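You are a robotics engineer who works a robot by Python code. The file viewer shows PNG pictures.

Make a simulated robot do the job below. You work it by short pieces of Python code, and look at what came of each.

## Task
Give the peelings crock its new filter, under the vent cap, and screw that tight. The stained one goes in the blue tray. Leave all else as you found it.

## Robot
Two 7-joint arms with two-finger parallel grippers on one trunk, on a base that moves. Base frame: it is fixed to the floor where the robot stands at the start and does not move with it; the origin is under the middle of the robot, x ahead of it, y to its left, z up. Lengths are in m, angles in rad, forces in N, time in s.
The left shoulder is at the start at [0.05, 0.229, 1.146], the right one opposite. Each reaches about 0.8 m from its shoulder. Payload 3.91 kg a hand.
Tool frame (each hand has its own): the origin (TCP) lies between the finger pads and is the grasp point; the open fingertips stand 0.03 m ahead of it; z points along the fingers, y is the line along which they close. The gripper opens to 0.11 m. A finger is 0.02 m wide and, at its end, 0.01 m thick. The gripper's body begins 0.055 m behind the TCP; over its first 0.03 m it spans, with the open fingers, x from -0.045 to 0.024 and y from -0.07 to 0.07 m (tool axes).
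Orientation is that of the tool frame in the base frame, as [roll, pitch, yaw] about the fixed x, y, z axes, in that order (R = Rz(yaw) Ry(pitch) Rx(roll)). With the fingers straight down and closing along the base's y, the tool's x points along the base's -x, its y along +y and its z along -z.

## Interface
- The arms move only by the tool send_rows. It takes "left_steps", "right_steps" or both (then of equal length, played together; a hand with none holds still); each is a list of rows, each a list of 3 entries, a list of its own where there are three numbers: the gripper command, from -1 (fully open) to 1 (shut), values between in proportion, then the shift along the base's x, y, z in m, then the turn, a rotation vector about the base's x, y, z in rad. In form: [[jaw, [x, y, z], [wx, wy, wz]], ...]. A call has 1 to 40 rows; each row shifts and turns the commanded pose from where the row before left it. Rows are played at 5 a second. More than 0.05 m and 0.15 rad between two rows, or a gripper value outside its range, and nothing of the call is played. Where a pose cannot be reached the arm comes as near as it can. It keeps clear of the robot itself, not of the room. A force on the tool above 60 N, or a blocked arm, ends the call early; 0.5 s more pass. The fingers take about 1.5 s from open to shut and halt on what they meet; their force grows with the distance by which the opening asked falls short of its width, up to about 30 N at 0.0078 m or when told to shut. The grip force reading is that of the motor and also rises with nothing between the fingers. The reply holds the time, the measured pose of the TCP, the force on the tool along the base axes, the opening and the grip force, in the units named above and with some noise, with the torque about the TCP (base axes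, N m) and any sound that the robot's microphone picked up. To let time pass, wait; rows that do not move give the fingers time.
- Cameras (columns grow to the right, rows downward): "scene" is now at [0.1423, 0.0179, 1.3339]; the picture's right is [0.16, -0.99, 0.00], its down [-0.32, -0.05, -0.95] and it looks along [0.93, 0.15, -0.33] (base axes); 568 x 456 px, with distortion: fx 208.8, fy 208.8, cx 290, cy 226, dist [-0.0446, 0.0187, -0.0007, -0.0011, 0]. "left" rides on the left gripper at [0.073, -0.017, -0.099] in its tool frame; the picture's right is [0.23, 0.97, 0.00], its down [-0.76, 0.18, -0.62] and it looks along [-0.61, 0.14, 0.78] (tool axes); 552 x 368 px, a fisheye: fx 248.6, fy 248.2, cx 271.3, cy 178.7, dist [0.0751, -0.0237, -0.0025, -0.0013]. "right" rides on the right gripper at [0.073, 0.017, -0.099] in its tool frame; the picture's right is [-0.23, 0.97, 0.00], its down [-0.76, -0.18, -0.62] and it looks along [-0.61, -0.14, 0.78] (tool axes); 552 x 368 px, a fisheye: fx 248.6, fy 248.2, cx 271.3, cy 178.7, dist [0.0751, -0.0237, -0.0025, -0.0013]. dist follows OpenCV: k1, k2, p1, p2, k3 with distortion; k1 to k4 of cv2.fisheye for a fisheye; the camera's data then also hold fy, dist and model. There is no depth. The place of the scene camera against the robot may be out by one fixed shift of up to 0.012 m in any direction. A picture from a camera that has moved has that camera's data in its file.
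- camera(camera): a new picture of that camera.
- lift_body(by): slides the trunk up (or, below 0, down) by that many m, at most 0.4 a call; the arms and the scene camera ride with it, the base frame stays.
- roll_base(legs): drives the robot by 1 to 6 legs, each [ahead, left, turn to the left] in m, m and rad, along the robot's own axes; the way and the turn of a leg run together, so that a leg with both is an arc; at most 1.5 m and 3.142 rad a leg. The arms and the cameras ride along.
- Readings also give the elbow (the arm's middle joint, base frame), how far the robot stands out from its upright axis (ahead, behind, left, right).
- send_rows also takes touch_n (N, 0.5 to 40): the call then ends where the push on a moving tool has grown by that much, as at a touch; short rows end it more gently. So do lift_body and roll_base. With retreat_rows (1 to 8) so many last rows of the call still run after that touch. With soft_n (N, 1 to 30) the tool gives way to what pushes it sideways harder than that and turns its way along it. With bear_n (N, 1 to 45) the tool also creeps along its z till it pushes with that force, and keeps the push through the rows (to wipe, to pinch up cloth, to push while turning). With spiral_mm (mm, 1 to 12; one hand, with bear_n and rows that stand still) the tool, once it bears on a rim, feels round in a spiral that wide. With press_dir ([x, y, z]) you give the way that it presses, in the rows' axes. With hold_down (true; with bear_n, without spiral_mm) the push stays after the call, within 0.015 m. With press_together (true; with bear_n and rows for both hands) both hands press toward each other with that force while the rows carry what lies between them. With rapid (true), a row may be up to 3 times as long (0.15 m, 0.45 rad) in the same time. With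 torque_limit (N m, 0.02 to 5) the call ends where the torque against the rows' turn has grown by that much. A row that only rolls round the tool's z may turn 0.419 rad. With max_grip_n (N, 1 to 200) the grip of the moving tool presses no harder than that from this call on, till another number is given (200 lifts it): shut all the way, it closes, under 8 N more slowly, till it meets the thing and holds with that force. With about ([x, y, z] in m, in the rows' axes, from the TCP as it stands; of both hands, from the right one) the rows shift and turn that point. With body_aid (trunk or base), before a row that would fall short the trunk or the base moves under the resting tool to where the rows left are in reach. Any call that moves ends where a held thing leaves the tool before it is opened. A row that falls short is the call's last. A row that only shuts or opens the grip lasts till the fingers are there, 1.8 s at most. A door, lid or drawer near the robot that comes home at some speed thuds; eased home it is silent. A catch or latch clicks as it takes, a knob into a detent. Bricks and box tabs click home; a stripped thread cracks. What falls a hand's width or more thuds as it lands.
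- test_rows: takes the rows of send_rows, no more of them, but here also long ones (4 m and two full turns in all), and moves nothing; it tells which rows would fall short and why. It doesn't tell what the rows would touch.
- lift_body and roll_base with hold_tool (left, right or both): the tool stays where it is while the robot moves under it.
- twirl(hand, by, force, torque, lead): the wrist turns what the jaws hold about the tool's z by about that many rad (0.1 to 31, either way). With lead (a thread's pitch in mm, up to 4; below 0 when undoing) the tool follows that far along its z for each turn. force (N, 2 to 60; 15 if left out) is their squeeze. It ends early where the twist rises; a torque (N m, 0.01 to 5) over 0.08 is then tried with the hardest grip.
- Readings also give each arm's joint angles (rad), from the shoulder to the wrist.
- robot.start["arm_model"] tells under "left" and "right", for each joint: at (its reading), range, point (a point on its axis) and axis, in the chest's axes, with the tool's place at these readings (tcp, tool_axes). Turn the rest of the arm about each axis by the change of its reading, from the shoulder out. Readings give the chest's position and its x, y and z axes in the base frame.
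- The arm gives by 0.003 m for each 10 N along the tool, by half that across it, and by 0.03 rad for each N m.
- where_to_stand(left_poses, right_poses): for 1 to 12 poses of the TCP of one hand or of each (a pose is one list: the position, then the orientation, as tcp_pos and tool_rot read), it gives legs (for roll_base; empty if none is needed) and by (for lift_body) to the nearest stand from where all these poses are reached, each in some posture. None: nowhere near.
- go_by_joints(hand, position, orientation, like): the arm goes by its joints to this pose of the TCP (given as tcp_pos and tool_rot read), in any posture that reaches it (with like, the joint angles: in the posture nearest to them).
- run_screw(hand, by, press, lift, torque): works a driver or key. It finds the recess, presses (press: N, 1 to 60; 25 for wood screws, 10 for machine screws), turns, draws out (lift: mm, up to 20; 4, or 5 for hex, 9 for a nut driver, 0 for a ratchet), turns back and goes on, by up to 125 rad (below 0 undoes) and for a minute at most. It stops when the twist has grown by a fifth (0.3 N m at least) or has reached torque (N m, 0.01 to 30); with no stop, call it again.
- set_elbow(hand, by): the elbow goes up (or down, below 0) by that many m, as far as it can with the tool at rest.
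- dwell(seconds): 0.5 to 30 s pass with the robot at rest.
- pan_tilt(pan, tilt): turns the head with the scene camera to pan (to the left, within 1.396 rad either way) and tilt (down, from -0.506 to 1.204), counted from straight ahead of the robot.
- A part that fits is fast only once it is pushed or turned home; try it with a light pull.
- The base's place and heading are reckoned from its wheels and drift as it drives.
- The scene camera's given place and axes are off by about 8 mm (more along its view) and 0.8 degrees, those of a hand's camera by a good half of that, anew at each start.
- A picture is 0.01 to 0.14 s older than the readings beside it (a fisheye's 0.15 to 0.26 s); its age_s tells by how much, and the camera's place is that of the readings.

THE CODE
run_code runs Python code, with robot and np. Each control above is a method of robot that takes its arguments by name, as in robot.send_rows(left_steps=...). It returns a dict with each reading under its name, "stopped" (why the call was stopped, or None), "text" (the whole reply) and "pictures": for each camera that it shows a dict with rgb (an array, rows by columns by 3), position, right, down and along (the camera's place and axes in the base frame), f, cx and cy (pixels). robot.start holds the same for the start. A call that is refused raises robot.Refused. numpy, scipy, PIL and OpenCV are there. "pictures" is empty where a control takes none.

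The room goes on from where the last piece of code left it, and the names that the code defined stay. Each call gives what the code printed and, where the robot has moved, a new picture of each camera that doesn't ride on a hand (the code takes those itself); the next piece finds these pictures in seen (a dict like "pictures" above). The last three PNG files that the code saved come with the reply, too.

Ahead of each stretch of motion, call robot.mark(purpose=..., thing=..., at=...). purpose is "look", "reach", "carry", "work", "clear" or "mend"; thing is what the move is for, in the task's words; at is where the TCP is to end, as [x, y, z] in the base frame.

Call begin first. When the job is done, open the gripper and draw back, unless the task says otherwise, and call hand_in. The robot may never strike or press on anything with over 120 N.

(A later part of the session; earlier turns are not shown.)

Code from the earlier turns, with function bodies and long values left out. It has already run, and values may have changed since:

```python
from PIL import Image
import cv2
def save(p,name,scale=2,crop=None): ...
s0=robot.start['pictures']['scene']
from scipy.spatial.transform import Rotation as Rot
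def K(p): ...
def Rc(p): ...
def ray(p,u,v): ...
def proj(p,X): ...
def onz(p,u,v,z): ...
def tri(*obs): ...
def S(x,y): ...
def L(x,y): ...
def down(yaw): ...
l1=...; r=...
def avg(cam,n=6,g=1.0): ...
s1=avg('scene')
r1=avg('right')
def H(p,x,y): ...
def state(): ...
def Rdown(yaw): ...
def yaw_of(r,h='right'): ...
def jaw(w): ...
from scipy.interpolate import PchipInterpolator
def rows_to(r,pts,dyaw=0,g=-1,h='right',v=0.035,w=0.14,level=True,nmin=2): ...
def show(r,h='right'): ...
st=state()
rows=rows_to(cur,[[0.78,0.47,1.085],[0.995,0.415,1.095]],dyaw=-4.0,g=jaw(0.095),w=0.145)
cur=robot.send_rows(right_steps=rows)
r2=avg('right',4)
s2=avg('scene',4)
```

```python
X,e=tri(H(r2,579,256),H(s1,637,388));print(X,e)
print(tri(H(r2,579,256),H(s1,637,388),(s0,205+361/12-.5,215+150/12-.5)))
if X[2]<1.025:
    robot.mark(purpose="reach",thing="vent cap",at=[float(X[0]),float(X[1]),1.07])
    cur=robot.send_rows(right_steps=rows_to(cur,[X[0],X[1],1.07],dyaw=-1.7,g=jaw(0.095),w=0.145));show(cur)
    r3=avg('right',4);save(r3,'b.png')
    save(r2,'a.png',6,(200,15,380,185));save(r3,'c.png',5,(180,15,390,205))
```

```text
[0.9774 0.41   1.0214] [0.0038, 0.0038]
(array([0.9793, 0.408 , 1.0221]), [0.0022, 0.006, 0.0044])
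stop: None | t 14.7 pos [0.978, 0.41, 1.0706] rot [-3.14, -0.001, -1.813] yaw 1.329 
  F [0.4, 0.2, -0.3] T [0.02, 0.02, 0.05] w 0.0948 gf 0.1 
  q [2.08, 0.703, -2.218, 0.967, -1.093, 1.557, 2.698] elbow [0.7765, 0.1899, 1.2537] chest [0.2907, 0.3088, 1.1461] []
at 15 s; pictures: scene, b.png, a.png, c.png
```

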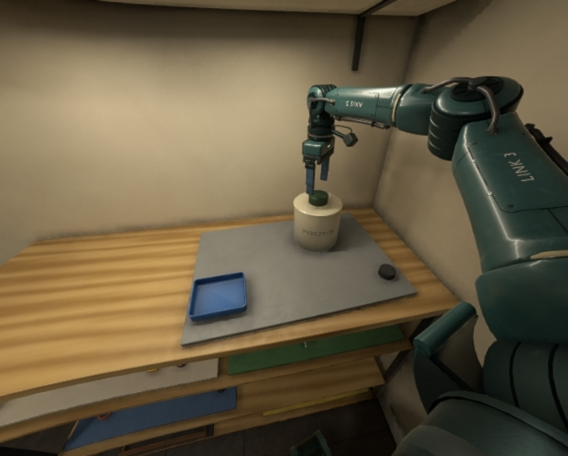

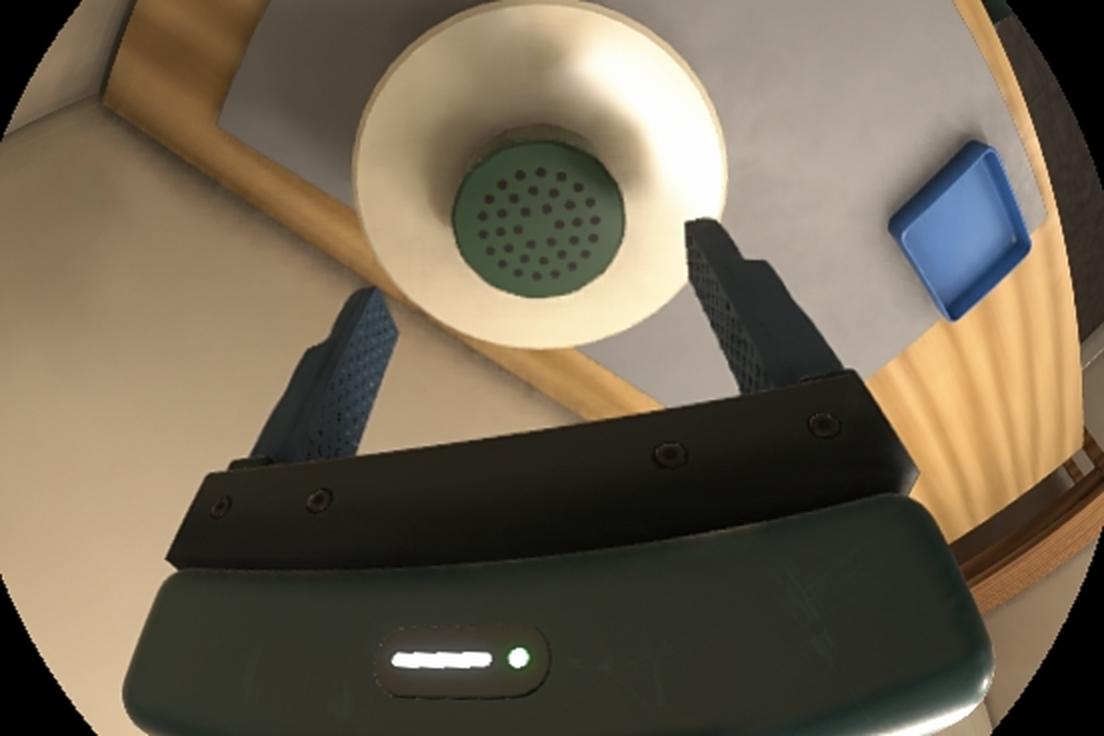

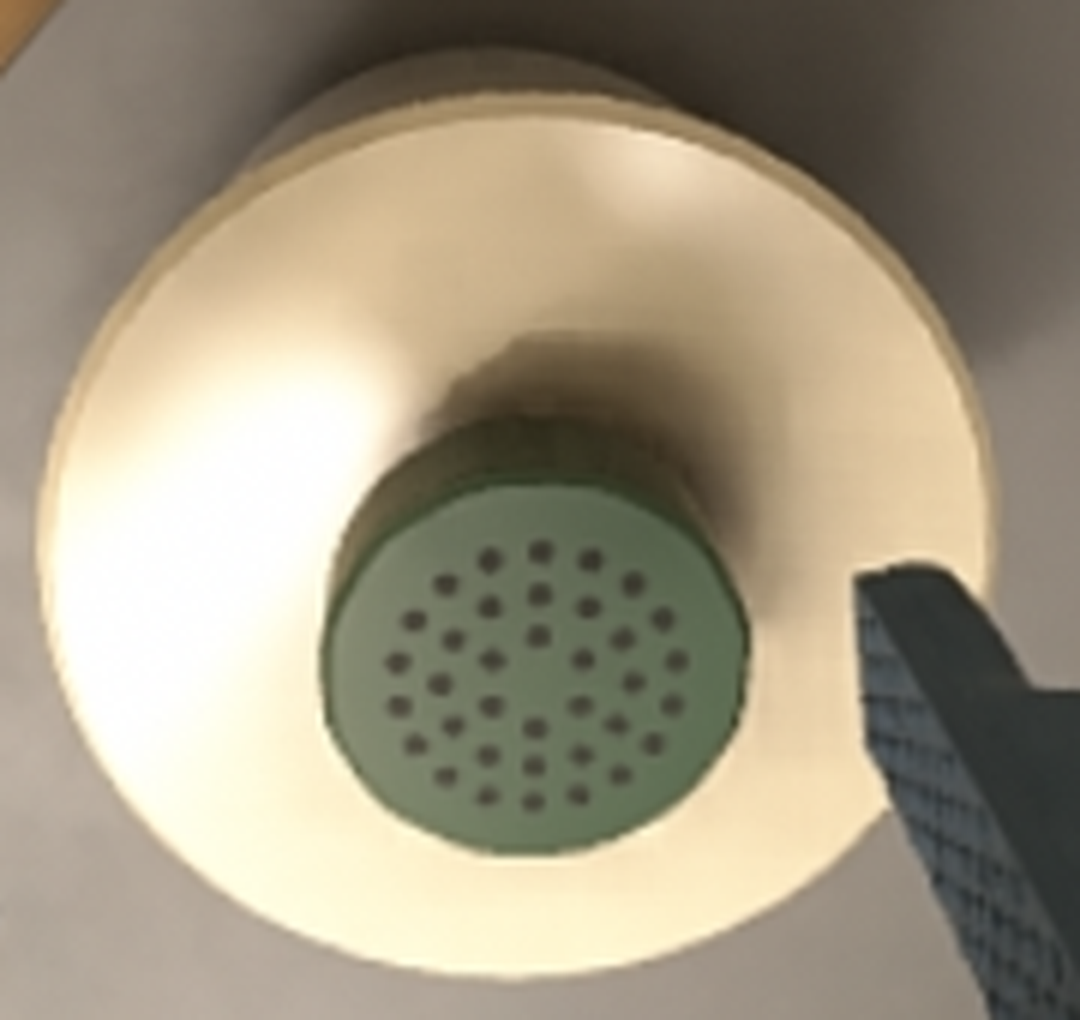

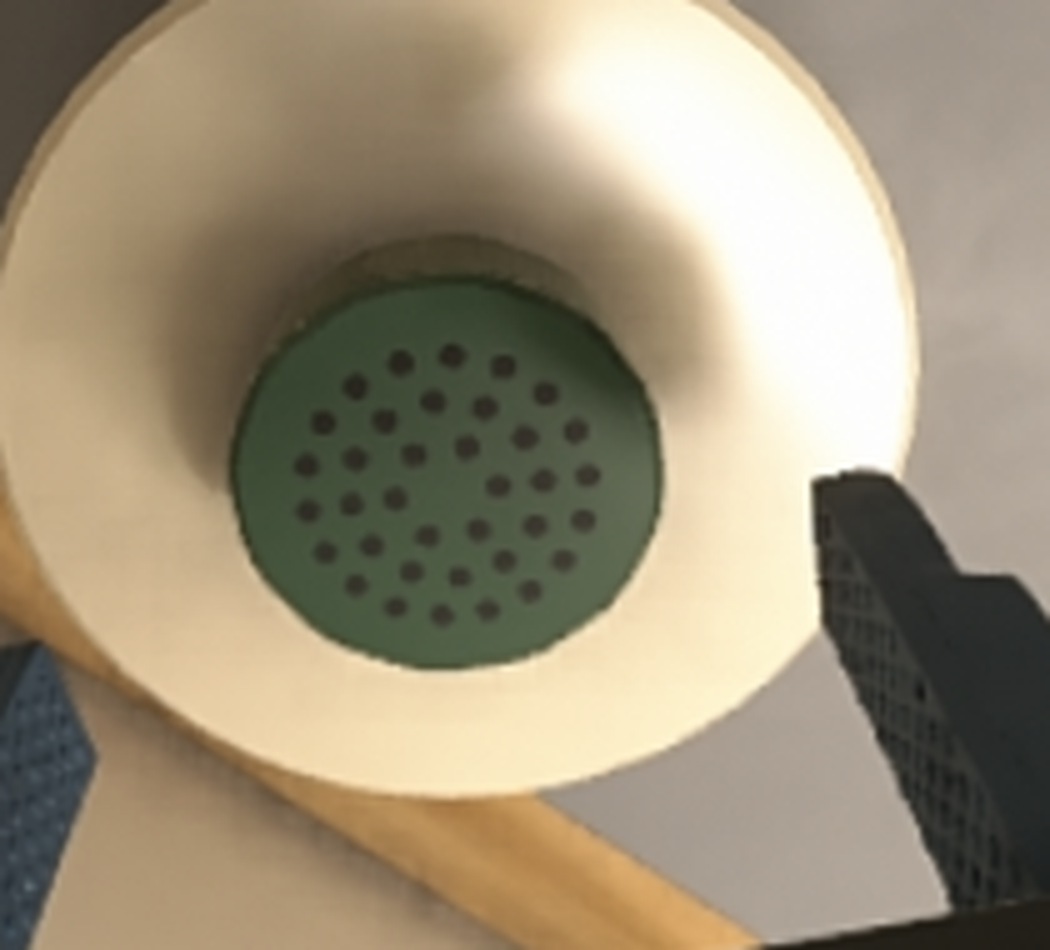

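```python
def C(p,x,y,sc,x0,y0): return (p,x0+x/sc-.5,y0+y/sc-.5)
c2=C(r2,537,682.5,6,200,15);c3=C(r3,447,492.5,5,180,15)
X,e=tri(c2,c3);print('cap',X,e)
print('matFL',tri(H(r1,676,237),H(r3,1047,218)))
print('tabBR',tri(H(r1,97,518),H(r3,103,100)))
print('filter',tri(H(r2,865,230),H(s1,774,539)),tri(H(r2,865,230),H(r1,8,332)))
def fitc(obs,z):
    P=np.array([onz(*o,z)[:2] for o in obs]);Am=np.c_[2*P,np.ones(len(P))];s=np.linalg.lstsq(Am,(P**2).sum(1),rcond=None)[0]
    R=np.sqrt(s[2]+s[0]**2+s[1]**2);return s[:2],round(R,4),round(np.std(np.linalg.norm(P-s[:2],axis=1)),4)
capo2=[C(r2,x,y,6,200,15) for x,y in [(322,660),(750,650),(530,857),(385,797),(680,793),(540,474)]]
capo3=[C(r3,x,y,5,180,15) for x,y in [(231,470),(663,470),(440,670),(450,276),(607,607),(290,610)]]
print(fitc(capo2,X[2]),fitc(capo3,X[2]))
lid2=[C(r2,x,y,6,200,15) for x,y in [(37,540),(520,91),(997,520),(520,981),(200,860),(850,850),(200,212),(850,212)]]
for z in (0.97,0.98,0.99,1.0): print(z,fitc(lid2,z))
for z in (0.99,0.995,1.0,1.005): print('capbottom',z,np.linalg.norm(onz(*C(r2,535,415,6,200,15),z)[:2]-X[:2]),np.linalg.norm(onz(*C(r3,445,234,5,180,15),z)[:2]-X[:2]))
def tips(r,p,h='right'):
    M=Rot.from_euler('xyz',r[h+'_tool_rot']).as_matrix();w=r[h+'_gripper_width']/2
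    return proj(p,[np.array(r[h+'_tcp_pos'])+M@np.array([x,y,0.03]) for y in (-w,w) for x in (-.01,0,.01)])
im=cv2.resize(r3['rgb'],None,fx=5,fy=5,interpolation=cv2.INTER_CUBIC)
for u,v in tips(cur,r3): cv2.circle(im,(int((u+.5)*5),int((v+.5)*5)),3,(255,0,0),-1)
Image.fromarray(im[450:1050,750:1950]).save('a.png')
```

```text
cap [0.9749 0.4047 1.0138] [0.0026, 0.0026]
matFL (array([0.5613, 0.6331, 0.8373]), [0.0076, 0.0076])
tabBR (array([1.2589, 0.1939, 0.8306]), [0.002, 0.002])
filter (array([0.8607, 0.1982, 0.8764]), [0.0022, 0.0022]) (array([0.8526, 0.1899, 0.8695]), [0.0062, 0.0062])
(array([0.9745, 0.4069]), np.float64(0.0286), np.float64(0.0005)) (array([0.9754, 0.4015]), np.float64(0.0289), np.float64(0.0001))
0.97 (array([0.9671, 0.4082]), np.float64(0.0787), np.float64(0.0008))
0.98 (array([0.9715, 0.4074]), np.float64(0.0752), np.float64(0.0007))
0.99 (array([0.9759, 0.4066]), np.float64(0.0717), np.float64(0.0007))
1.0 (array([0.9802, 0.4058]), np.float64(0.0681), np.float64(0.0007))
capbottom 0.99 0.027958104551833583 0.03190346615673774
capbottom 0.995 0.02949710363842223 0.03293565335050149
capbottom 1.0 0.03103842066356598 0.033968401953737605
capbottom 1.005 0.03258172667047023 0.035001662272140265
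at 15 s; pictures: a.png
```

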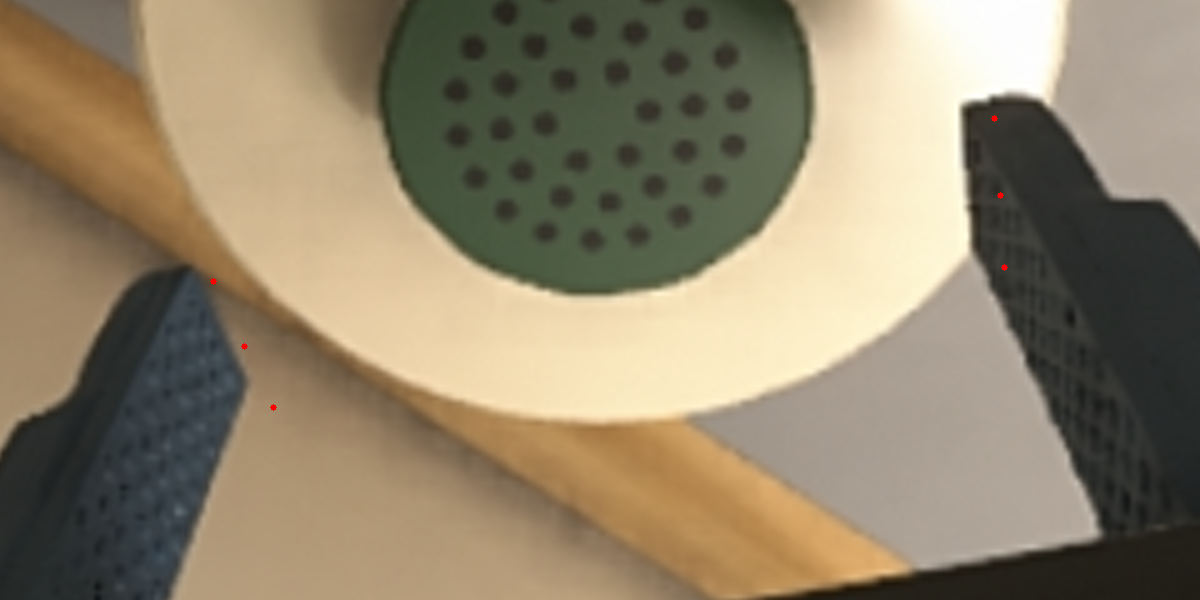

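```python
from scipy.optimize import least_squares
s3=avg('scene',4)
def fix(p,d):
    q=dict(p);R=Rc(p);q['position']=p['position']+R@d[:3];R2=R@Rot.from_rotvec(d[3:6]).as_matrix()
    q['right'],q['down'],q['along']=R2.T;return q
for p in (r1,r2,r3): p['id']=0
for p in (s1,s2,s3): p['id']=1
l1['id']=2
feats={'cap':[c2,c3,C(s1,309,118,8,280,180)],
'matFL':[H(r1,676,237),H(r3,1047,218),H(s1,362,688),H(l1,198,67)],
'tabBR':[H(r3,103,100),H(s1,745,418)],
'matBR':[H(r3,219,124),C(s1,565,261,8,280,180)],
'matBL':[H(r2,206,357),H(l1,163,346),(s3,201,233)],
'matFR':[H(r2,922,241),C(s1,1098,897,8,280,180)],
'filt':[H(r2,865,229),C(s1,861,720,8,280,180)],
}
M=Rot.from_euler('xyz',cur['right_tool_rot']).as_matrix();w=cur['right_gripper_width']/2
tp=np.array([np.array(cur['right_tcp_pos'])+M@np.array([x,y,0.03]) for y in (-w,w) for x in (.01,-.01)])
tpx=np.array([[(750+x)/5-.5,(450+y)/5-.5] for x,y in [(190,266),(246,384),(962,104),(972,250)]])
names=list(feats)
def res(x):
    d=x[:18].reshape(3,6);Xs=x[18:].reshape(-1,3);o=[]
    for i,sg in enumerate([(0.003,0.005),(0.007,0.009),(0.003,0.005)]): o+=list(d[i,:3]/sg[0])+list(d[i,3:]/sg[1])
    for n,Xp in zip(names,Xs):
        for p,u,v in feats[n]: o+=list((proj(fix(p,d[p['id']]),Xp)[0]-[u,v])/(0.6 if n=='cap' else 1))
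    o+=list((proj(fix(r3,d[0]),tp)-tpx).ravel()/0.8)
    return np.array(o)
x0=np.r_[np.zeros(18),np.concatenate([tri(*feats[n])[0] for n in names])]
sol=least_squares(res,x0);dcal=sol.x[:18].reshape(3,6);print(dcal,sol.cost)
for n,Xp in zip(names,sol.x[18:].reshape(-1,3)):print(n,Xp)
print(res(sol.x)[18:].round(1))
F=lambda o:(fix(o[0],dcal[o[0]['id']]),o[1],o[2])
X=sol.x[18:21]
print(fitc([F(o) for o in capo2],X[2]),fitc([F(o) for o in capo3],X[2]))
for z in (0.98,0.99,1.0): print(z,fitc([F(o) for o in lid2],z))
for z in (0.99,0.995,1.0,1.005): print('capbottom',z,[np.linalg.norm(onz(*F(o),z)[:2]-X[:2]).round(4) for o in (C(r2,535,415,6,200,15),C(r3,445,234,5,180,15),C(s1,308,208,8,280,180))])
```

```text
[[ 0.0027  0.0028 -0.0015  0.0028  0.0082 -0.0113]
 [ 0.0051  0.0039 -0.0022 -0.0034  0.0021  0.0088]
 [ 0.0011  0.0022  0.002  -0.0041  0.0034 -0.0019]] 18.33148180831674
cap [0.9726 0.4038 1.0178]
matFL [0.5564 0.6289 0.8428]
tabBR [1.2684 0.1926 0.8234]
matBR [1.1596 0.2899 0.8584]
matBL [0.9104 0.8069 0.8444]
matFR [0.8166 0.1128 0.8467]
filt [0.8571 0.1889 0.8688]
[-0.5 -0.   0.1 -0.3  1.  -0.6  0.7  1.7  0.3 -3.2 -0.3  0.3  0.3  0.4
 -0.2 -0.1 -0.6  0.2  0.   0.   0.2 -0.   0.   0.2  0.2  0.3  0.5  0.2
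  0.3 -0.  -0.4  0.2  0.4 -0.1 -0.7  0.2 -0.1 -1.5  0.5  0.7 -0.2  0.5
 -0.2  1. ]
(array([0.9734, 0.4034]), np.float64(0.0284), np.float64(0.0005)) (array([0.9724, 0.4033]), np.float64(0.0287), np.float64(0.0001))
0.98 (array([0.9688, 0.4042]), np.float64(0.076), np.float64(0.0007))
0.99 (array([0.9731, 0.4034]), np.float64(0.0725), np.float64(0.0007))
1.0 (array([0.9775, 0.4027]), np.float64(0.069), np.float64(0.0007))
capbottom 0.99 [np.float64(0.0285), np.float64(0.0287), np.float64(0.0206)]
capbottom 0.995 [np.float64(0.03), np.float64(0.0297), np.float64(0.0293)]
capbottom 1.0 [np.float64(0.0315), np.float64(0.0307), np.float64(0.0381)]
capbottom 1.005 [np.float64(0.033), np.float64(0.0318), np.float64(0.0468)]
at 15 s; pictures: none, as the robot has not moved
```

```python
CAP=np.array([0.9728,0.4036])
def hand(n=4):
    p=fix(avg('right',n),dcal[0]);return p
robot.mark(purpose="reach",thing="vent cap",at=[0.9728,0.4036,1.028])
cur=robot.send_rows(right_steps=rows_to(cur,[*CAP,1.028],g=jaw(0.076),v=0.012),touch_n=6);show(cur)
if cur['stopped'] is None:
    Z=[0,0,0]
    cur=robot.send_rows(right_steps=[[1,Z,Z]]*3);show(cur)
r4=hand();save(r4,'b.png')
s4=avg('scene',4);save(s4,'a.png',8,(275,150,375,265))
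```

```text
stop: None | t 16.8 pos [0.9743, 0.4013, 1.028] rot [-3.14, -0.001, -1.813] yaw 1.329 
  F [1.3, 0.4, -0.4] T [0.01, 0.03, 0.0] w 0.0759 gf 0.0 
  q [2.044, 0.764, -2.232, 1.079, -1.126, 1.464, 2.742] elbow [0.7785, 0.1742, 1.2433] chest [0.2907, 0.3087, 1.1461] []
stop: None | t 17.9 pos [0.9742, 0.4015, 1.028] rot [-3.14, -0.001, -1.813] yaw 1.329 
  F [0.4, 0.7, -0.3] T [0.0, 0.02, -0.03] w 0.0585 gf 29.7 
  q [2.044, 0.764, -2.232, 1.079, -1.124, 1.464, 2.742] elbow [0.7785, 0.1742, 1.2433] chest [0.2906, 0.3088, 1.1461] []
at 18 s; pictures: scene, b.png, a.png
```

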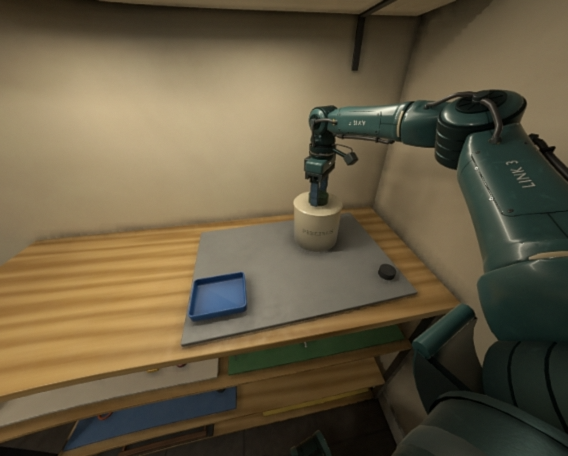

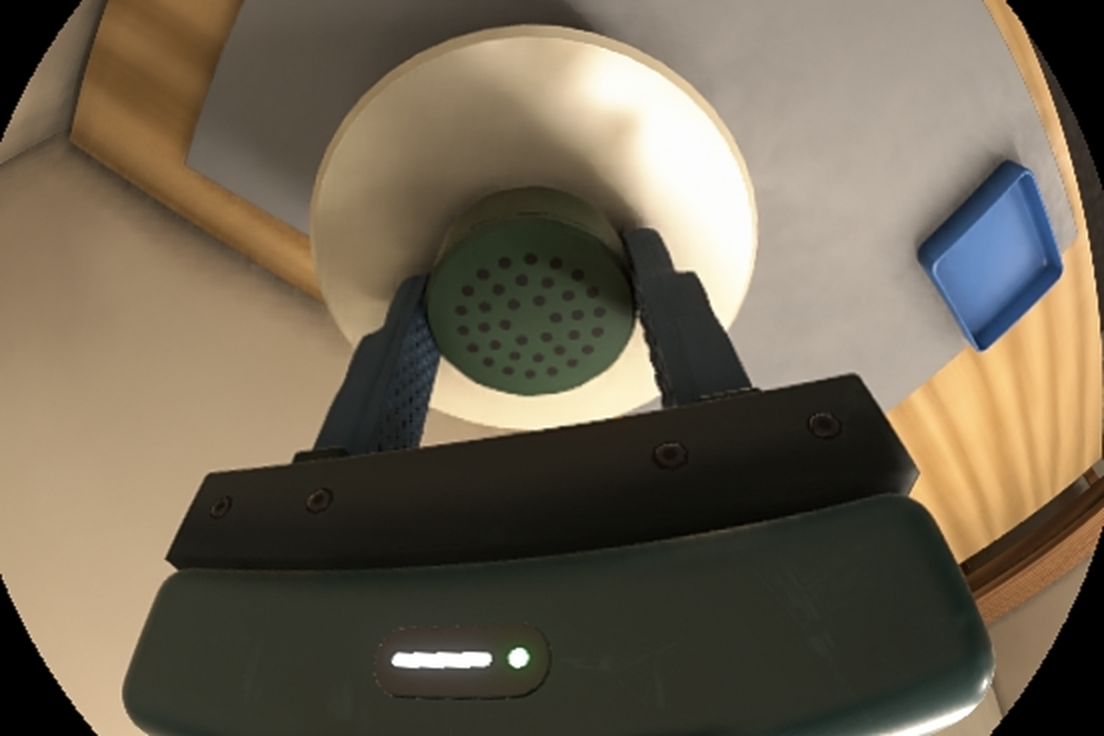

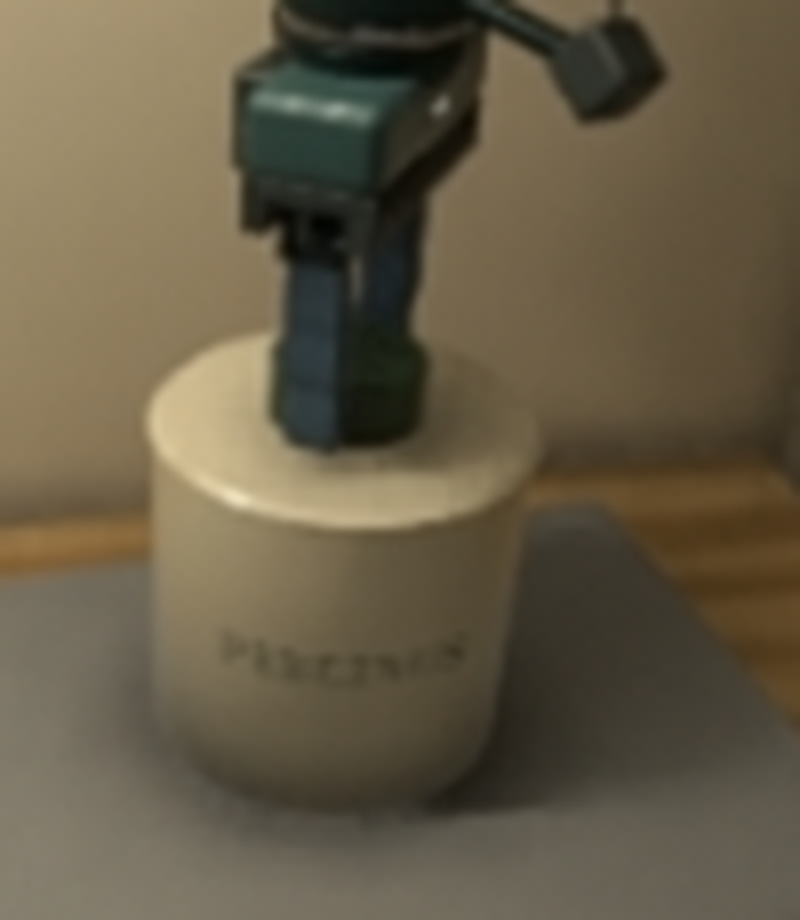

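```python
from scipy import ndimage as ndi
def holes(p,c,z,dbg=None):
    n=241;s=0.00025;g=(np.arange(n)-n//2)*s
    Xg,Yg=np.meshgrid(g,g);P=np.c_[c[0]+Xg.ravel(),c[1]+Yg.ravel(),np.full(n*n,z)]
    uv=proj(p,P).reshape(n,n,2).astype(np.float32)
    im=cv2.remap(p['rgb'],uv[...,0],uv[...,1],cv2.INTER_CUBIC);G=im[...,1].astype(float)
    d=ndi.gaussian_filter(G,2)/ndi.gaussian_filter(G,9)
    m=(d<0.92)&(np.hypot(Xg,Yg)<0.024);lb,k=ndi.label(m)
    cs=[ndi.center_of_mass(1-d,lb,i) for i in range(1,k+1) if 15<(lb==i).sum()<250]
    Q=np.array([[c[0]+(x-n//2)*s,c[1]+(y-n//2)*s] for y,x in cs]);cc=Q.mean(0)
    a=np.arctan2(*(Q-cc).T[::-1]);ph=np.angle(np.exp(6j*a[np.linalg.norm(Q-cc,axis=1)<0.0095]).sum())/6
    if dbg: Image.fromarray(im[::-1]).resize((723,723)).save(dbg)
    return len(Q),cc,round(np.linalg.norm(Q-cc,axis=1).mean(),5),round(ph,3)
for z in (1.016,1.018,1.02):
    print(z,holes(fix(r2,dcal[0]),CAP,z),holes(fix(r3,dcal[0]),CAP,z),holes(r4,CAP,z))
```

```text
1.016 (36, array([0.9715, 0.4038]), np.float64(0.01501), np.float64(-0.316)) (36, array([0.9731, 0.4046]), np.float64(0.01504), np.float64(-0.323)) (37, array([0.9737, 0.4046]), np.float64(0.01542), np.float64(-0.298))
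1.018 (36, array([0.9725, 0.4036]), np.float64(0.01485), np.float64(-0.316)) (36, array([0.9727, 0.4038]), np.float64(0.01485), np.float64(-0.324)) (37, array([0.973 , 0.4035]), np.float64(0.01515), np.float64(-0.297))
1.02 (38, array([0.9722, 0.4034]), np.float64(0.01516), np.float64(-0.315)) (38, array([0.9729, 0.4041]), np.float64(0.01513), np.float64(-0.324)) (37, array([0.9724, 0.4023]), np.float64(0.01488), np.float64(-0.297))
at 18 s; pictures: none, as the robot has not moved
```

```python
robot.mark(purpose="work",thing="vent cap",at=[0.9735,0.4025,1.03])
cur=robot.send_rows(right_steps=[[1,[0,0,0.00002],[0,0,0.06]]]*5,about=[-0.0005,0.0018,0],torque_limit=2.0);show(cur)
r5=hand();save(r5,'b.png')
s5=avg('scene',4);save(s5,'a.png',8,(275,150,375,265))
print(holes(r5,CAP,1.018))
def label(p):
    p=fix(p,dcal[1]);a=np.linspace(np.pi-1.2,np.pi+1.2,241);zz=np.linspace(0.95,0.89,61)
    Aa,Zz=np.meshgrid(a,zz);uv=proj(p,np.c_[CAP[0]+.069*np.cos(Aa.ravel()),CAP[1]+.069*np.sin(Aa.ravel()),Zz.ravel()]).reshape(61,241,2).astype(np.float32)
    G=cv2.remap(p['rgb'],uv[...,0],uv[...,1],cv2.INTER_CUBIC).mean(2);d=G/ndi.gaussian_filter1d(G,15,axis=0)-1;return d
def crock_turn(p):
    a=label(s4);b=label(p);sc=[(a[:,30:-30]*np.roll(b,-k,1)[:,30:-30]).sum() for k in range(-50,51)]
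    return (np.argmax(sc)-50)*0.01,round(max(sc)/(a[:,30:-30]**2).sum(),2)
print(crock_turn(s5),crock_turn(s1))
```

```text
stop: None | t 19.2 pos [0.9729, 0.4029, 1.0269] rot [-3.138, -0.001, -1.513] yaw 1.629 
  F [1.0, -2.2, -1.1] T [-0.02, 0.04, -0.04] w 0.0585 gf 29.8 
  q [2.025, 0.77, -2.197, 1.072, -1.148, 1.477, 2.449] elbow [0.7791, 0.1758, 1.2396] chest [0.2907, 0.3085, 1.1461] []
(36, array([0.9726, 0.4048]), np.float64(0.01499), np.float64(0.001))
(np.float64(0.0), np.float64(0.98)) (np.float64(0.0), np.float64(0.94))
at 19 s; pictures: scene, b.png, a.png
```

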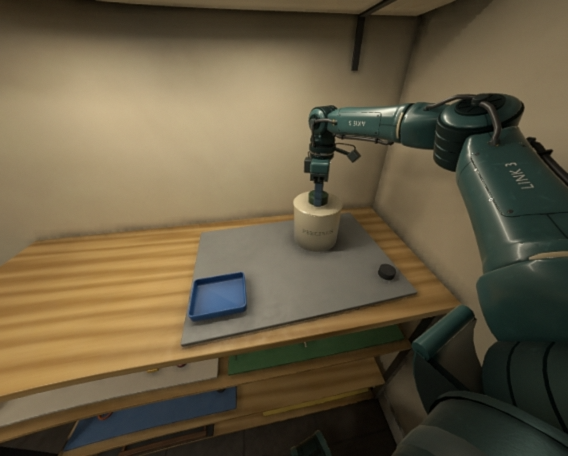

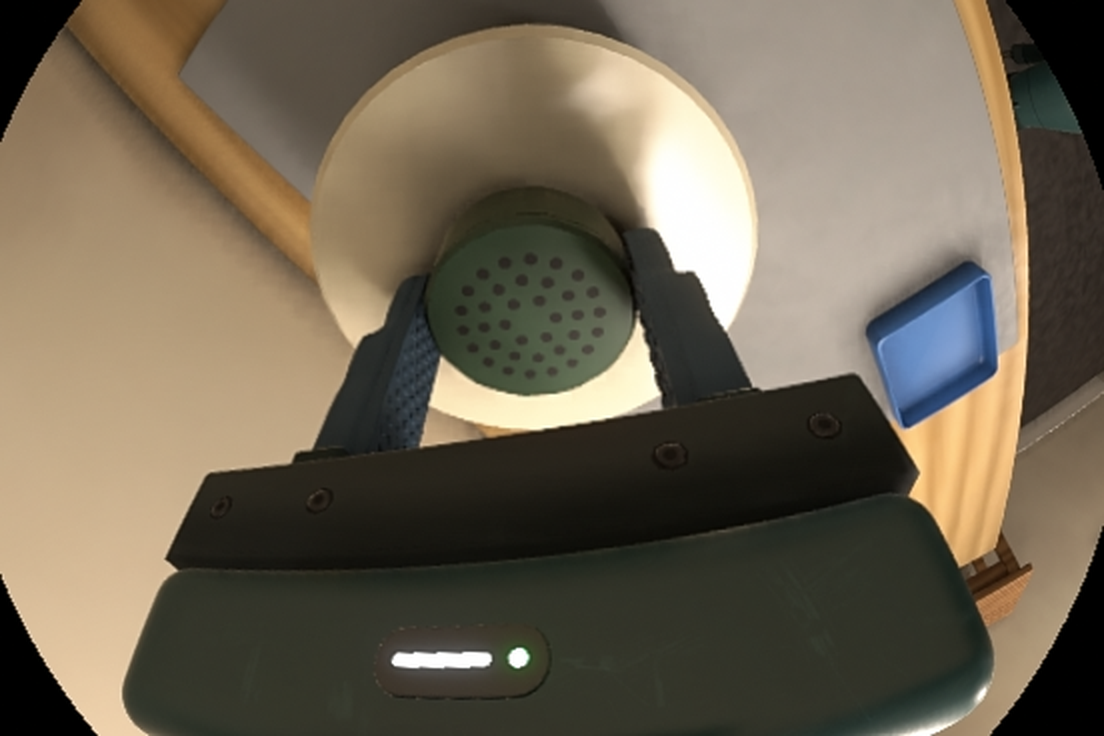

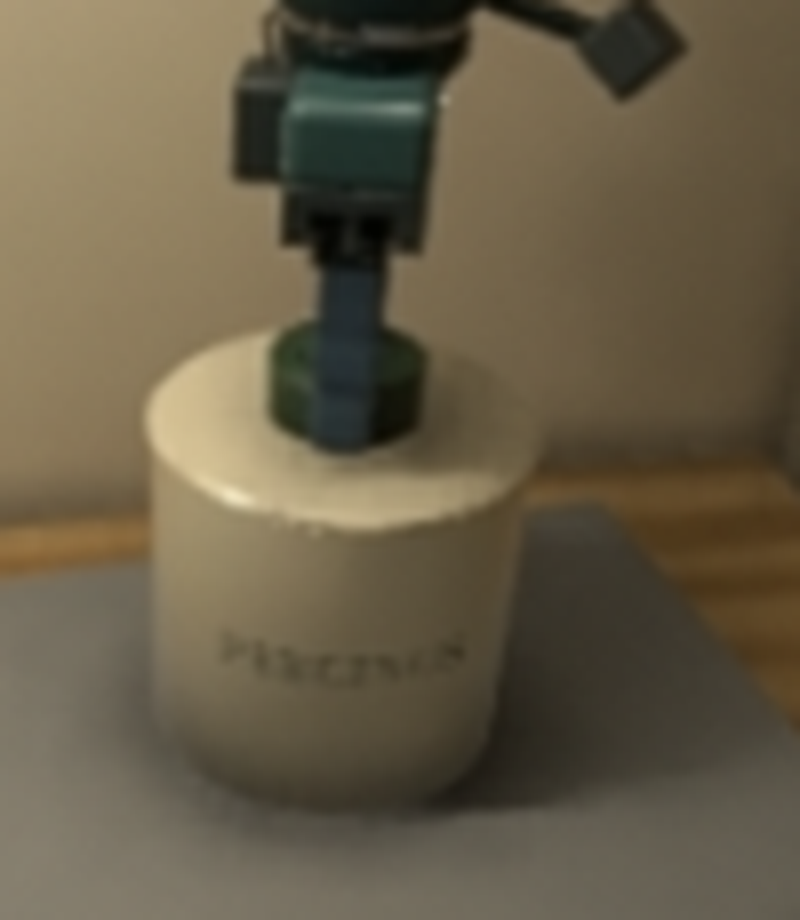

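```python
turned=0.3
for k in range(3):
    f=np.array(cur['right_force']);n=7;da=0.24
    corr=np.clip(f*np.array([1e-4,1e-4,2e-4]),-0.001,0.001)*(np.abs(f)>1.5)
    step=(corr/n+[0,0,0.003*da/(2*np.pi)]).tolist()
    cur=robot.send_rows(right_steps=[[1,step,[0,0,da]]]*n,torque_limit=0.8);show(cur);turned+=n*da
    ct=crock_turn(avg('scene',2));print(turned,ct)
    if cur['stopped'] or abs(ct[0])>0.08 or np.linalg.norm(cur['right_force'])>15: break
r6=hand();save(r6,'b.png')
s6=avg('scene',4);save(s6,'a.png',8,(275,150,375,265))
```

```text
stop: None | t 21.0 pos [0.9749, 0.4017, 1.0298] rot [-3.141, -0.002, 0.171] yaw -2.971 
  F [-0.1, 0.5, 0.0] T [0.04, -0.03, 0.06] w 0.0585 gf 29.8 
  q [1.963, 0.799, -2.058, 1.07, -1.239, 1.531, 0.78] elbow [0.7833, 0.1698, 1.2238] chest [0.291, 0.3089, 1.1453] []
1.98 (np.float64(0.0), np.float64(0.84))
stop: None | t 22.9 pos [0.9726, 0.4026, 1.0295] rot [-3.14, -0.001, 1.848] yaw -1.294 
  F [-0.5, 0.9, -0.3] T [0.01, 0.06, -0.02] w 0.0585 gf 30.1 
  q [1.899, 0.819, -1.925, 1.072, -1.321, 1.58, -0.881] elbow [0.7879, 0.1683, 1.2089] chest [0.2907, 0.3085, 1.1464] []
3.66 (np.float64(0.0), np.float64(0.98))
stop: None | t 24.8 pos [0.9727, 0.4024, 1.0317] rot [-3.139, -0.002, -2.747] yaw 0.395 
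  F [-0.8, 0.8, -0.5] T [0.0, -0.06, -0.04] w 0.0585 gf 30.2 
  q [1.868, 0.824, -1.864, 1.068, -1.361, 1.607, -2.564] elbow [0.7883, 0.1683, 1.2062] chest [0.2907, 0.3084, 1.146] []
5.34 (np.float64(0.0), np.float64(0.98))
at 25 s; pictures: scene, b.png, a.png
```

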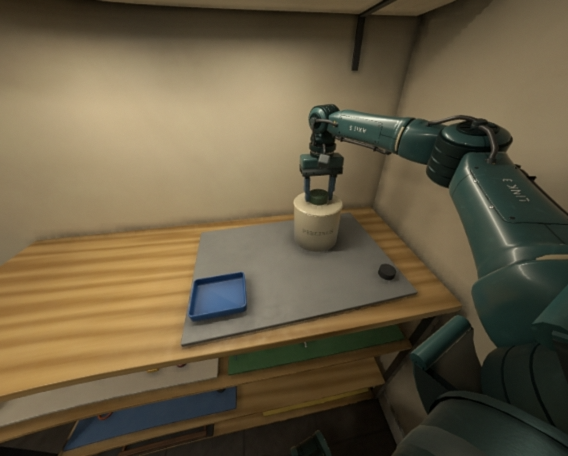

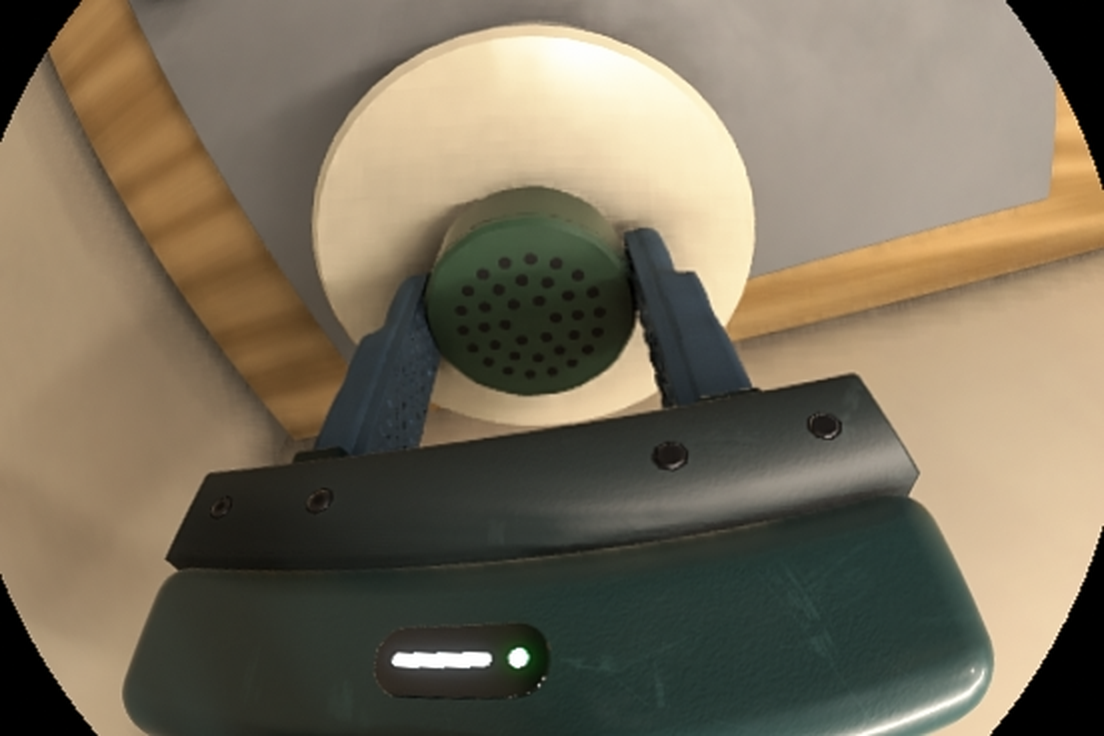

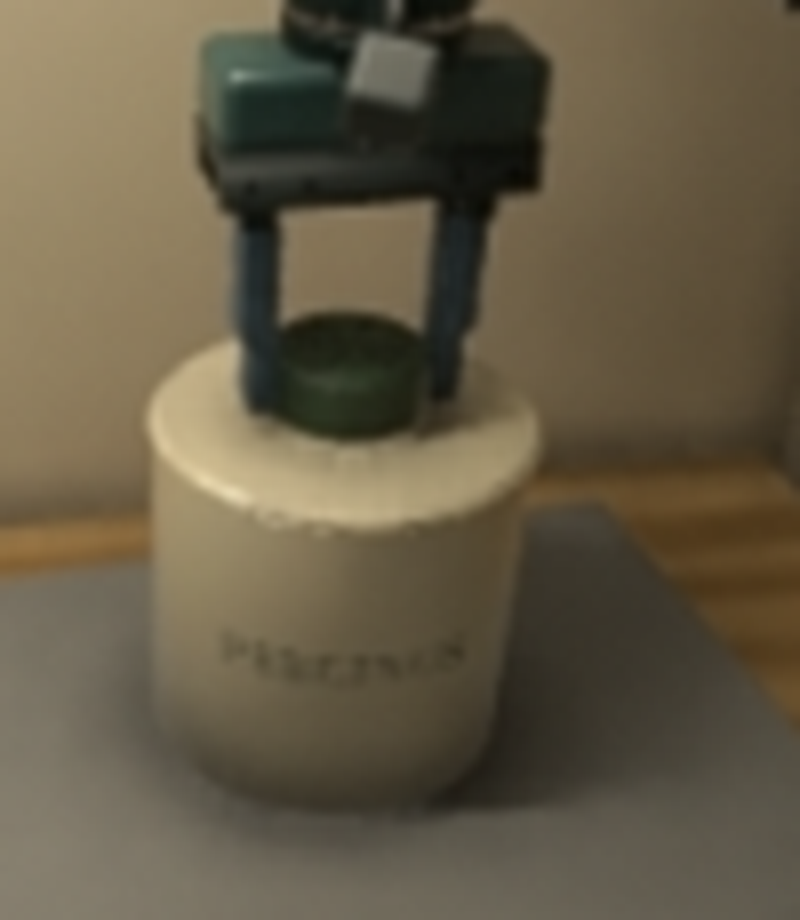

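```python
OFF=dict(cur)
robot.mark(purpose="carry",thing="vent cap",at=[0.9727,0.4024,1.07])
cur=robot.send_rows(right_steps=[[1,[0,0,0.001],Z]]*4+[[1,[0,0,0.004],Z]]*9,touch_n=4);show(cur)
r7=hand();save(r7,'b.png')
s7=avg('scene',4);save(s7,'a.png',8,(275,150,375,265))
```

```text
stop: stopped in row 6 (right hand): the force on the tool changed by as much as was asked; the commanded pose now lies on the row's line, as far along as the tool got | t 26.4 pos [0.9734, 0.4037, 1.0325] rot [-3.14, -0.004, -2.749] yaw 0.393 
  F [-0.6, -0.5, -4.4] T [-0.01, 0.0, 0.04] w 0.0585 gf 29.3 
  q [1.869, 0.822, -1.859, 1.066, -1.361, 1.614, -2.564] elbow [0.7884, 0.1682, 1.2092] chest [0.2911, 0.3087, 1.1459] []
at 26 s; pictures: scene, b.png, a.png
```

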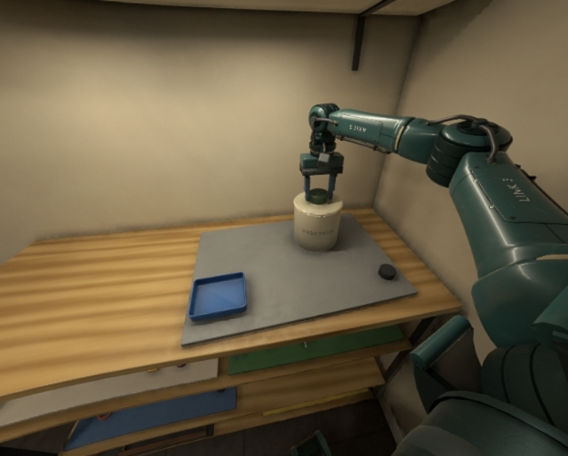

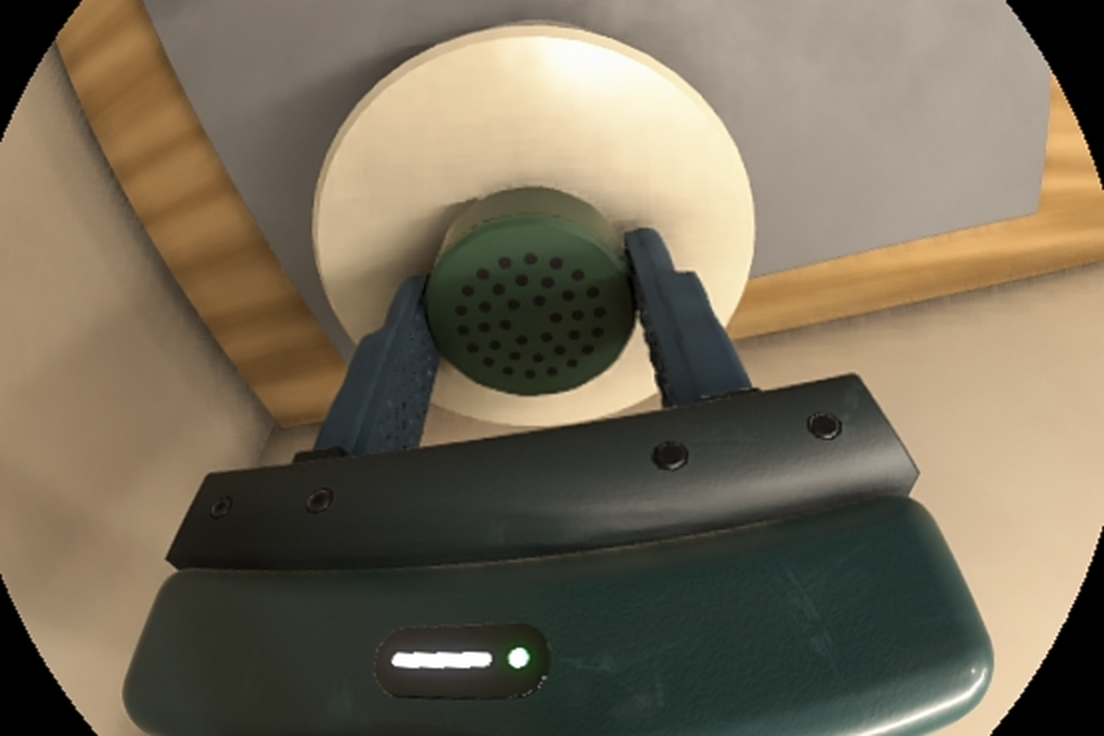

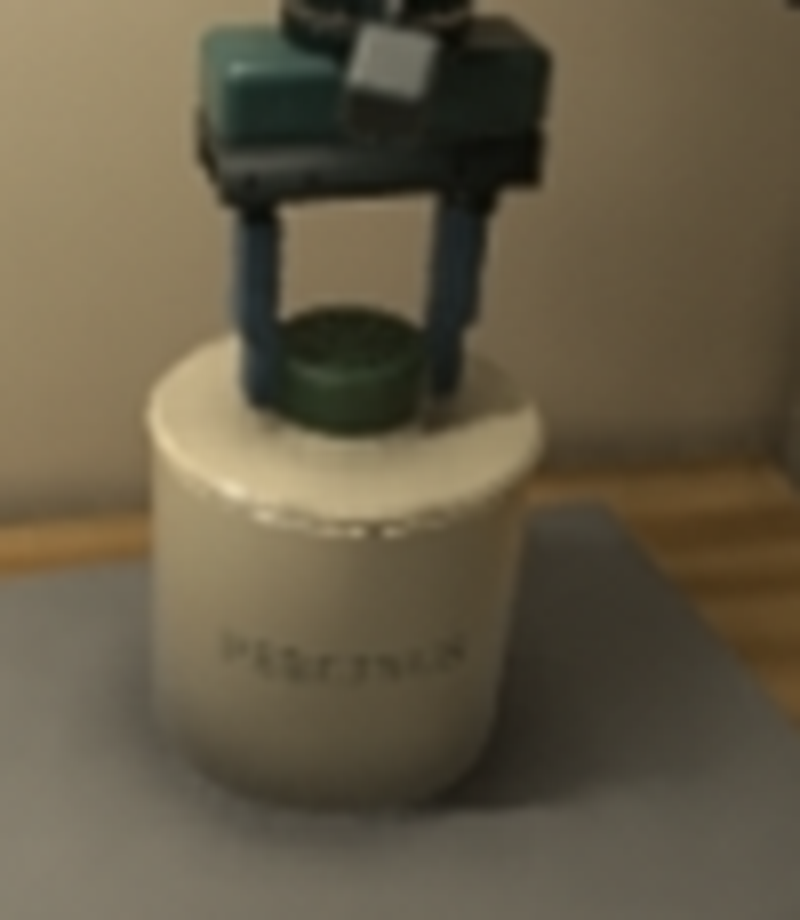

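```python
print(cur['text'])
s8=avg('scene',6)
def strip(ps,box,sc,name):
    ims=[np.array(Image.fromarray(p['rgb']).crop(box).resize(((box[2]-box[0])*sc,(box[3]-box[1])*sc),Image.BICUBIC)) for p in ps]
    Image.fromarray(np.vstack([np.hstack(ims[:2]),np.hstack(ims[2:])])).save(name)
strip([s4,s6,s7,s8],(285,180,350,230),10,'a.png')
def shift(a,b,box):
    x0,y0,x1,y1=box;A_=a['rgb'].mean(2).astype(np.float32);B=b['rgb'].mean(2).astype(np.float32)
    W=np.array([[1,0,x0],[0,1,y0]],np.float32)
    c,W=cv2.findTransformECC(A_[y0:y1,x0:x1],B,W,cv2.MOTION_TRANSLATION,(3,100,1e-6),None,1);return (W[:,2]-[x0,y0]).round(2)
for n,b in dict(label=(300,226,336,240),bottom=(295,242,345,256),lidL=(288,194,302,208),lidF=(305,211,332,220),tray=(185,268,250,325),cap=(310,186,328,207)).items():
    print(n,[shift(s4,q,b) for q in (s5,s6,s7,s8)] if n!='cap' else shift(s6,s8,b))
```

```text
t: 26.4
left_tcp_pos: [0.3102, 0.8642, 1.2139]
left_tool_rot: [3.141, 0.0, -2.387]
left_force: [-0.1, -0.6, 0.0]
left_ft_torque: [-0.05, 0.02, -0.01]
left_gripper_width: 0.1099
left_grasp_force: 0.0
left_joint angles: [-0.173, 2.288, 0.414, 1.573, 2.283, -1.71, 0.272]
left_elbow: [0.0565, 0.7132, 1.3484]
right_tcp_pos: [0.9734, 0.4037, 1.0325]
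right_tool_rot: [-3.14, -0.004, -2.749]
right_force: [-0.6, -0.5, -4.4]
right_ft_torque: [-0.01, 0.0, 0.04]
right_gripper_width: 0.0585
right_grasp_force: 29.3
right_joint angles: [1.869, 0.822, -1.859, 1.066, -1.361, 1.614, -2.564]
right_elbow: [0.7884, 0.1682, 1.2092]
right joints allow a turn about the tool's z of: [5.585, -0.349]
trunk travel left (down, up): [-0.366, 0.137]
robot x, y, heading: [0.2913, 0.3105, 0.753]
stands out: [0.611, 0.295, 0.527, 0.509]
chest position: [0.2911, 0.3087, 1.1459]
chest axes: [[0.7302, 0.6832, -0.0005], [-0.6832, 0.7302, 0.0002], [0.0005, 0.0002, 1.0]]
head pan, tilt: [-0.501, 0.618]
stopped in row 6 (right hand): the force on the tool changed by as much as was asked; the commanded pose now lies on the row's line, as far along as the tool got
label [array([-0.13, -0.01]), array([ 0.01, -0.04]), array([ 0.11, -0.06]), array([ 0.09, -0.08])]
bottom [array([ 0.11, -0.07]), array([ 0.24, -0.14]), array([ 0.23, -0.14]), array([ 0.19, -0.14])]
lidL [array([-0.13, -0.21]), array([-0.04, -0.18]), array([-0.13, -0.74]), array([-0.11, -0.73])]
lidF [array([-0.21, -0.15]), array([-0.6 , -0.32]), array([-1.13, -1.27]), array([-1.14, -1.25])]
tray [array([-0.1 ,  0.03]), array([-0.01, -0.01]), array([-0.09, -0.01]), array([-0.09, -0.03])]
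cap [ 0.07 -0.58]
at 26 s; pictures: a.png
```

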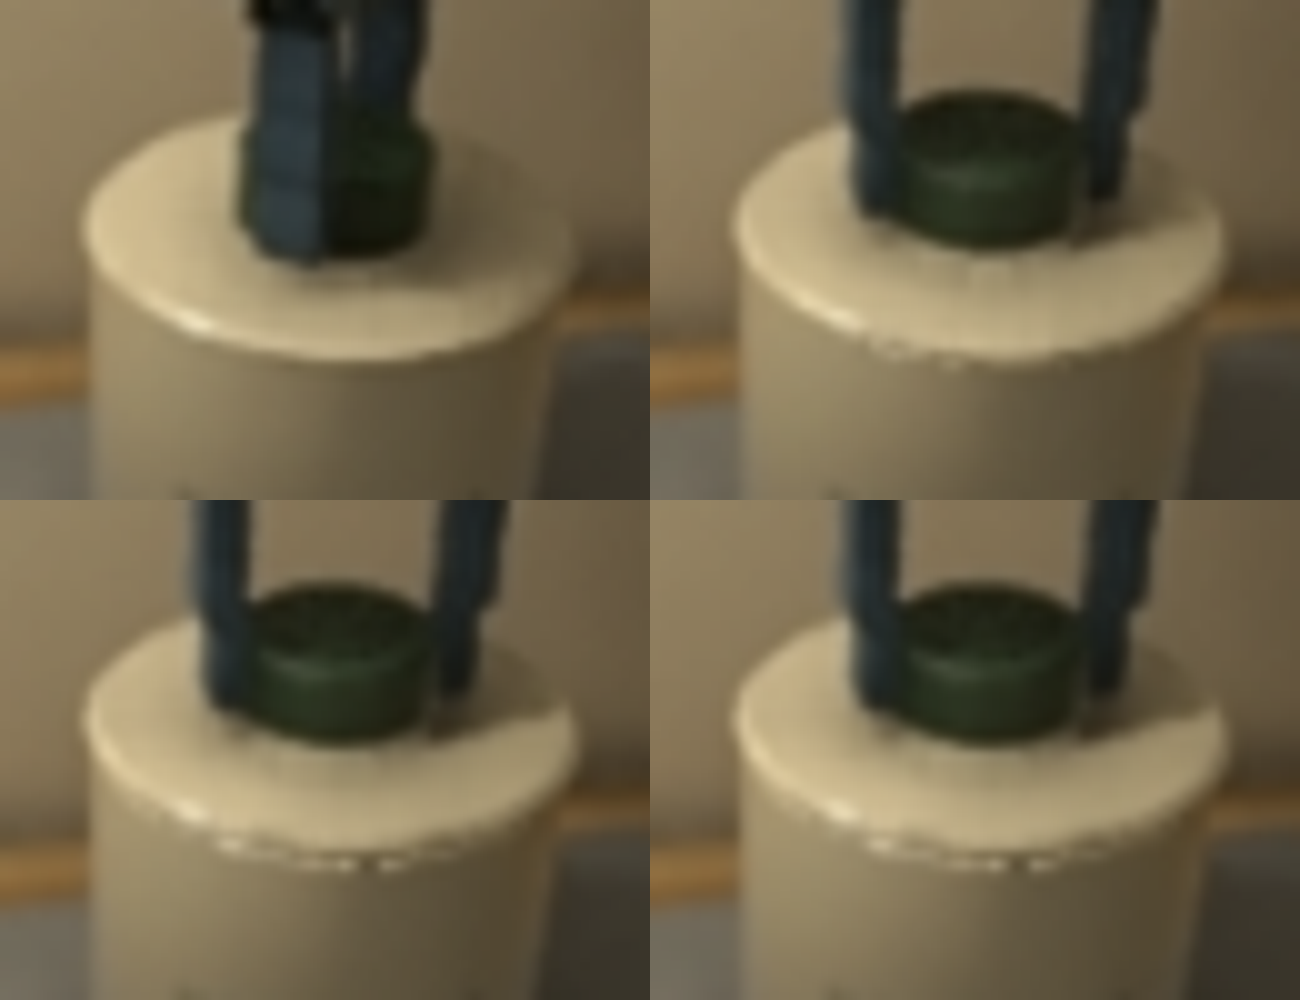

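```python
robot.mark(purpose="work",thing="vent cap",at=[0.973,0.403,1.030])
cur=robot.send_rows(right_steps=[[1,[-0.0001,-0.0002,-0.001],Z]]*2+[[1,Z,Z]]*2);show(cur)
if cur['right_force'][2]<-2:
    cur=robot.send_rows(right_steps=[[1,[0,0,-0.001],Z]]+[[1,Z,Z]]*2);show(cur)
r9=hand(2)
g=jaw(0.072)
cur=robot.send_rows(right_steps=[[g,Z,Z]]+[[g,Z,[0,0,-0.385]]]*14+[[g,Z,Z]]);show(cur)
r10=hand();save(r10,'b.png')
s10=avg('scene',4);strip([s4,s6,s8,s10],(285,180,350,230),10,'a.png')
for z in (1.018,1.02,1.022):print(holes(r10,CAP,z))
```

```text
stop: None | t 27.3 pos [0.9725, 0.4026, 1.0304] rot [-3.14, -0.004, -2.749] yaw 0.393 
  F [-0.1, 1.2, -2.4] T [-0.03, 0.03, -0.04] w 0.0585 gf 29.8 
  q [1.868, 0.827, -1.859, 1.072, -1.363, 1.611, -2.56] elbow [0.7864, 0.1669, 1.2061] chest [0.2909, 0.3086, 1.146] []
stop: None | t 28.0 pos [0.9725, 0.4026, 1.0302] rot [-3.14, -0.006, -2.749] yaw 0.393 
  F [1.0, 0.7, -0.6] T [0.01, 0.07, 0.04] w 0.0585 gf 29.7 
  q [1.866, 0.826, -1.859, 1.068, -1.363, 1.613, -2.562] elbow [0.7891, 0.1659, 1.2037] chest [0.2908, 0.3085, 1.146] []
stop: None | t 31.7 pos [0.9727, 0.4026, 1.0286] rot [-3.137, -0.003, -1.867] yaw 1.275 
  F [-1.0, -0.1, -0.5] T [0.02, -0.01, 0.04] w 0.0723 gf 0.0 
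  q [2.025, 0.773, -2.185, 1.075, -1.159, 1.487, 2.801] elbow [0.7801, 0.1701, 1.2376] chest [0.292, 0.3087, 1.1454] []
(36, array([0.9743, 0.4039]), np.float64(0.01512), np.float64(-0.337))
(38, array([0.9741, 0.4039]), np.float64(0.01527), np.float64(-0.338))
(36, array([0.9729, 0.4017]), np.float64(0.01459), np.float64(-0.337))
at 32 s; pictures: scene, b.png, a.png
```

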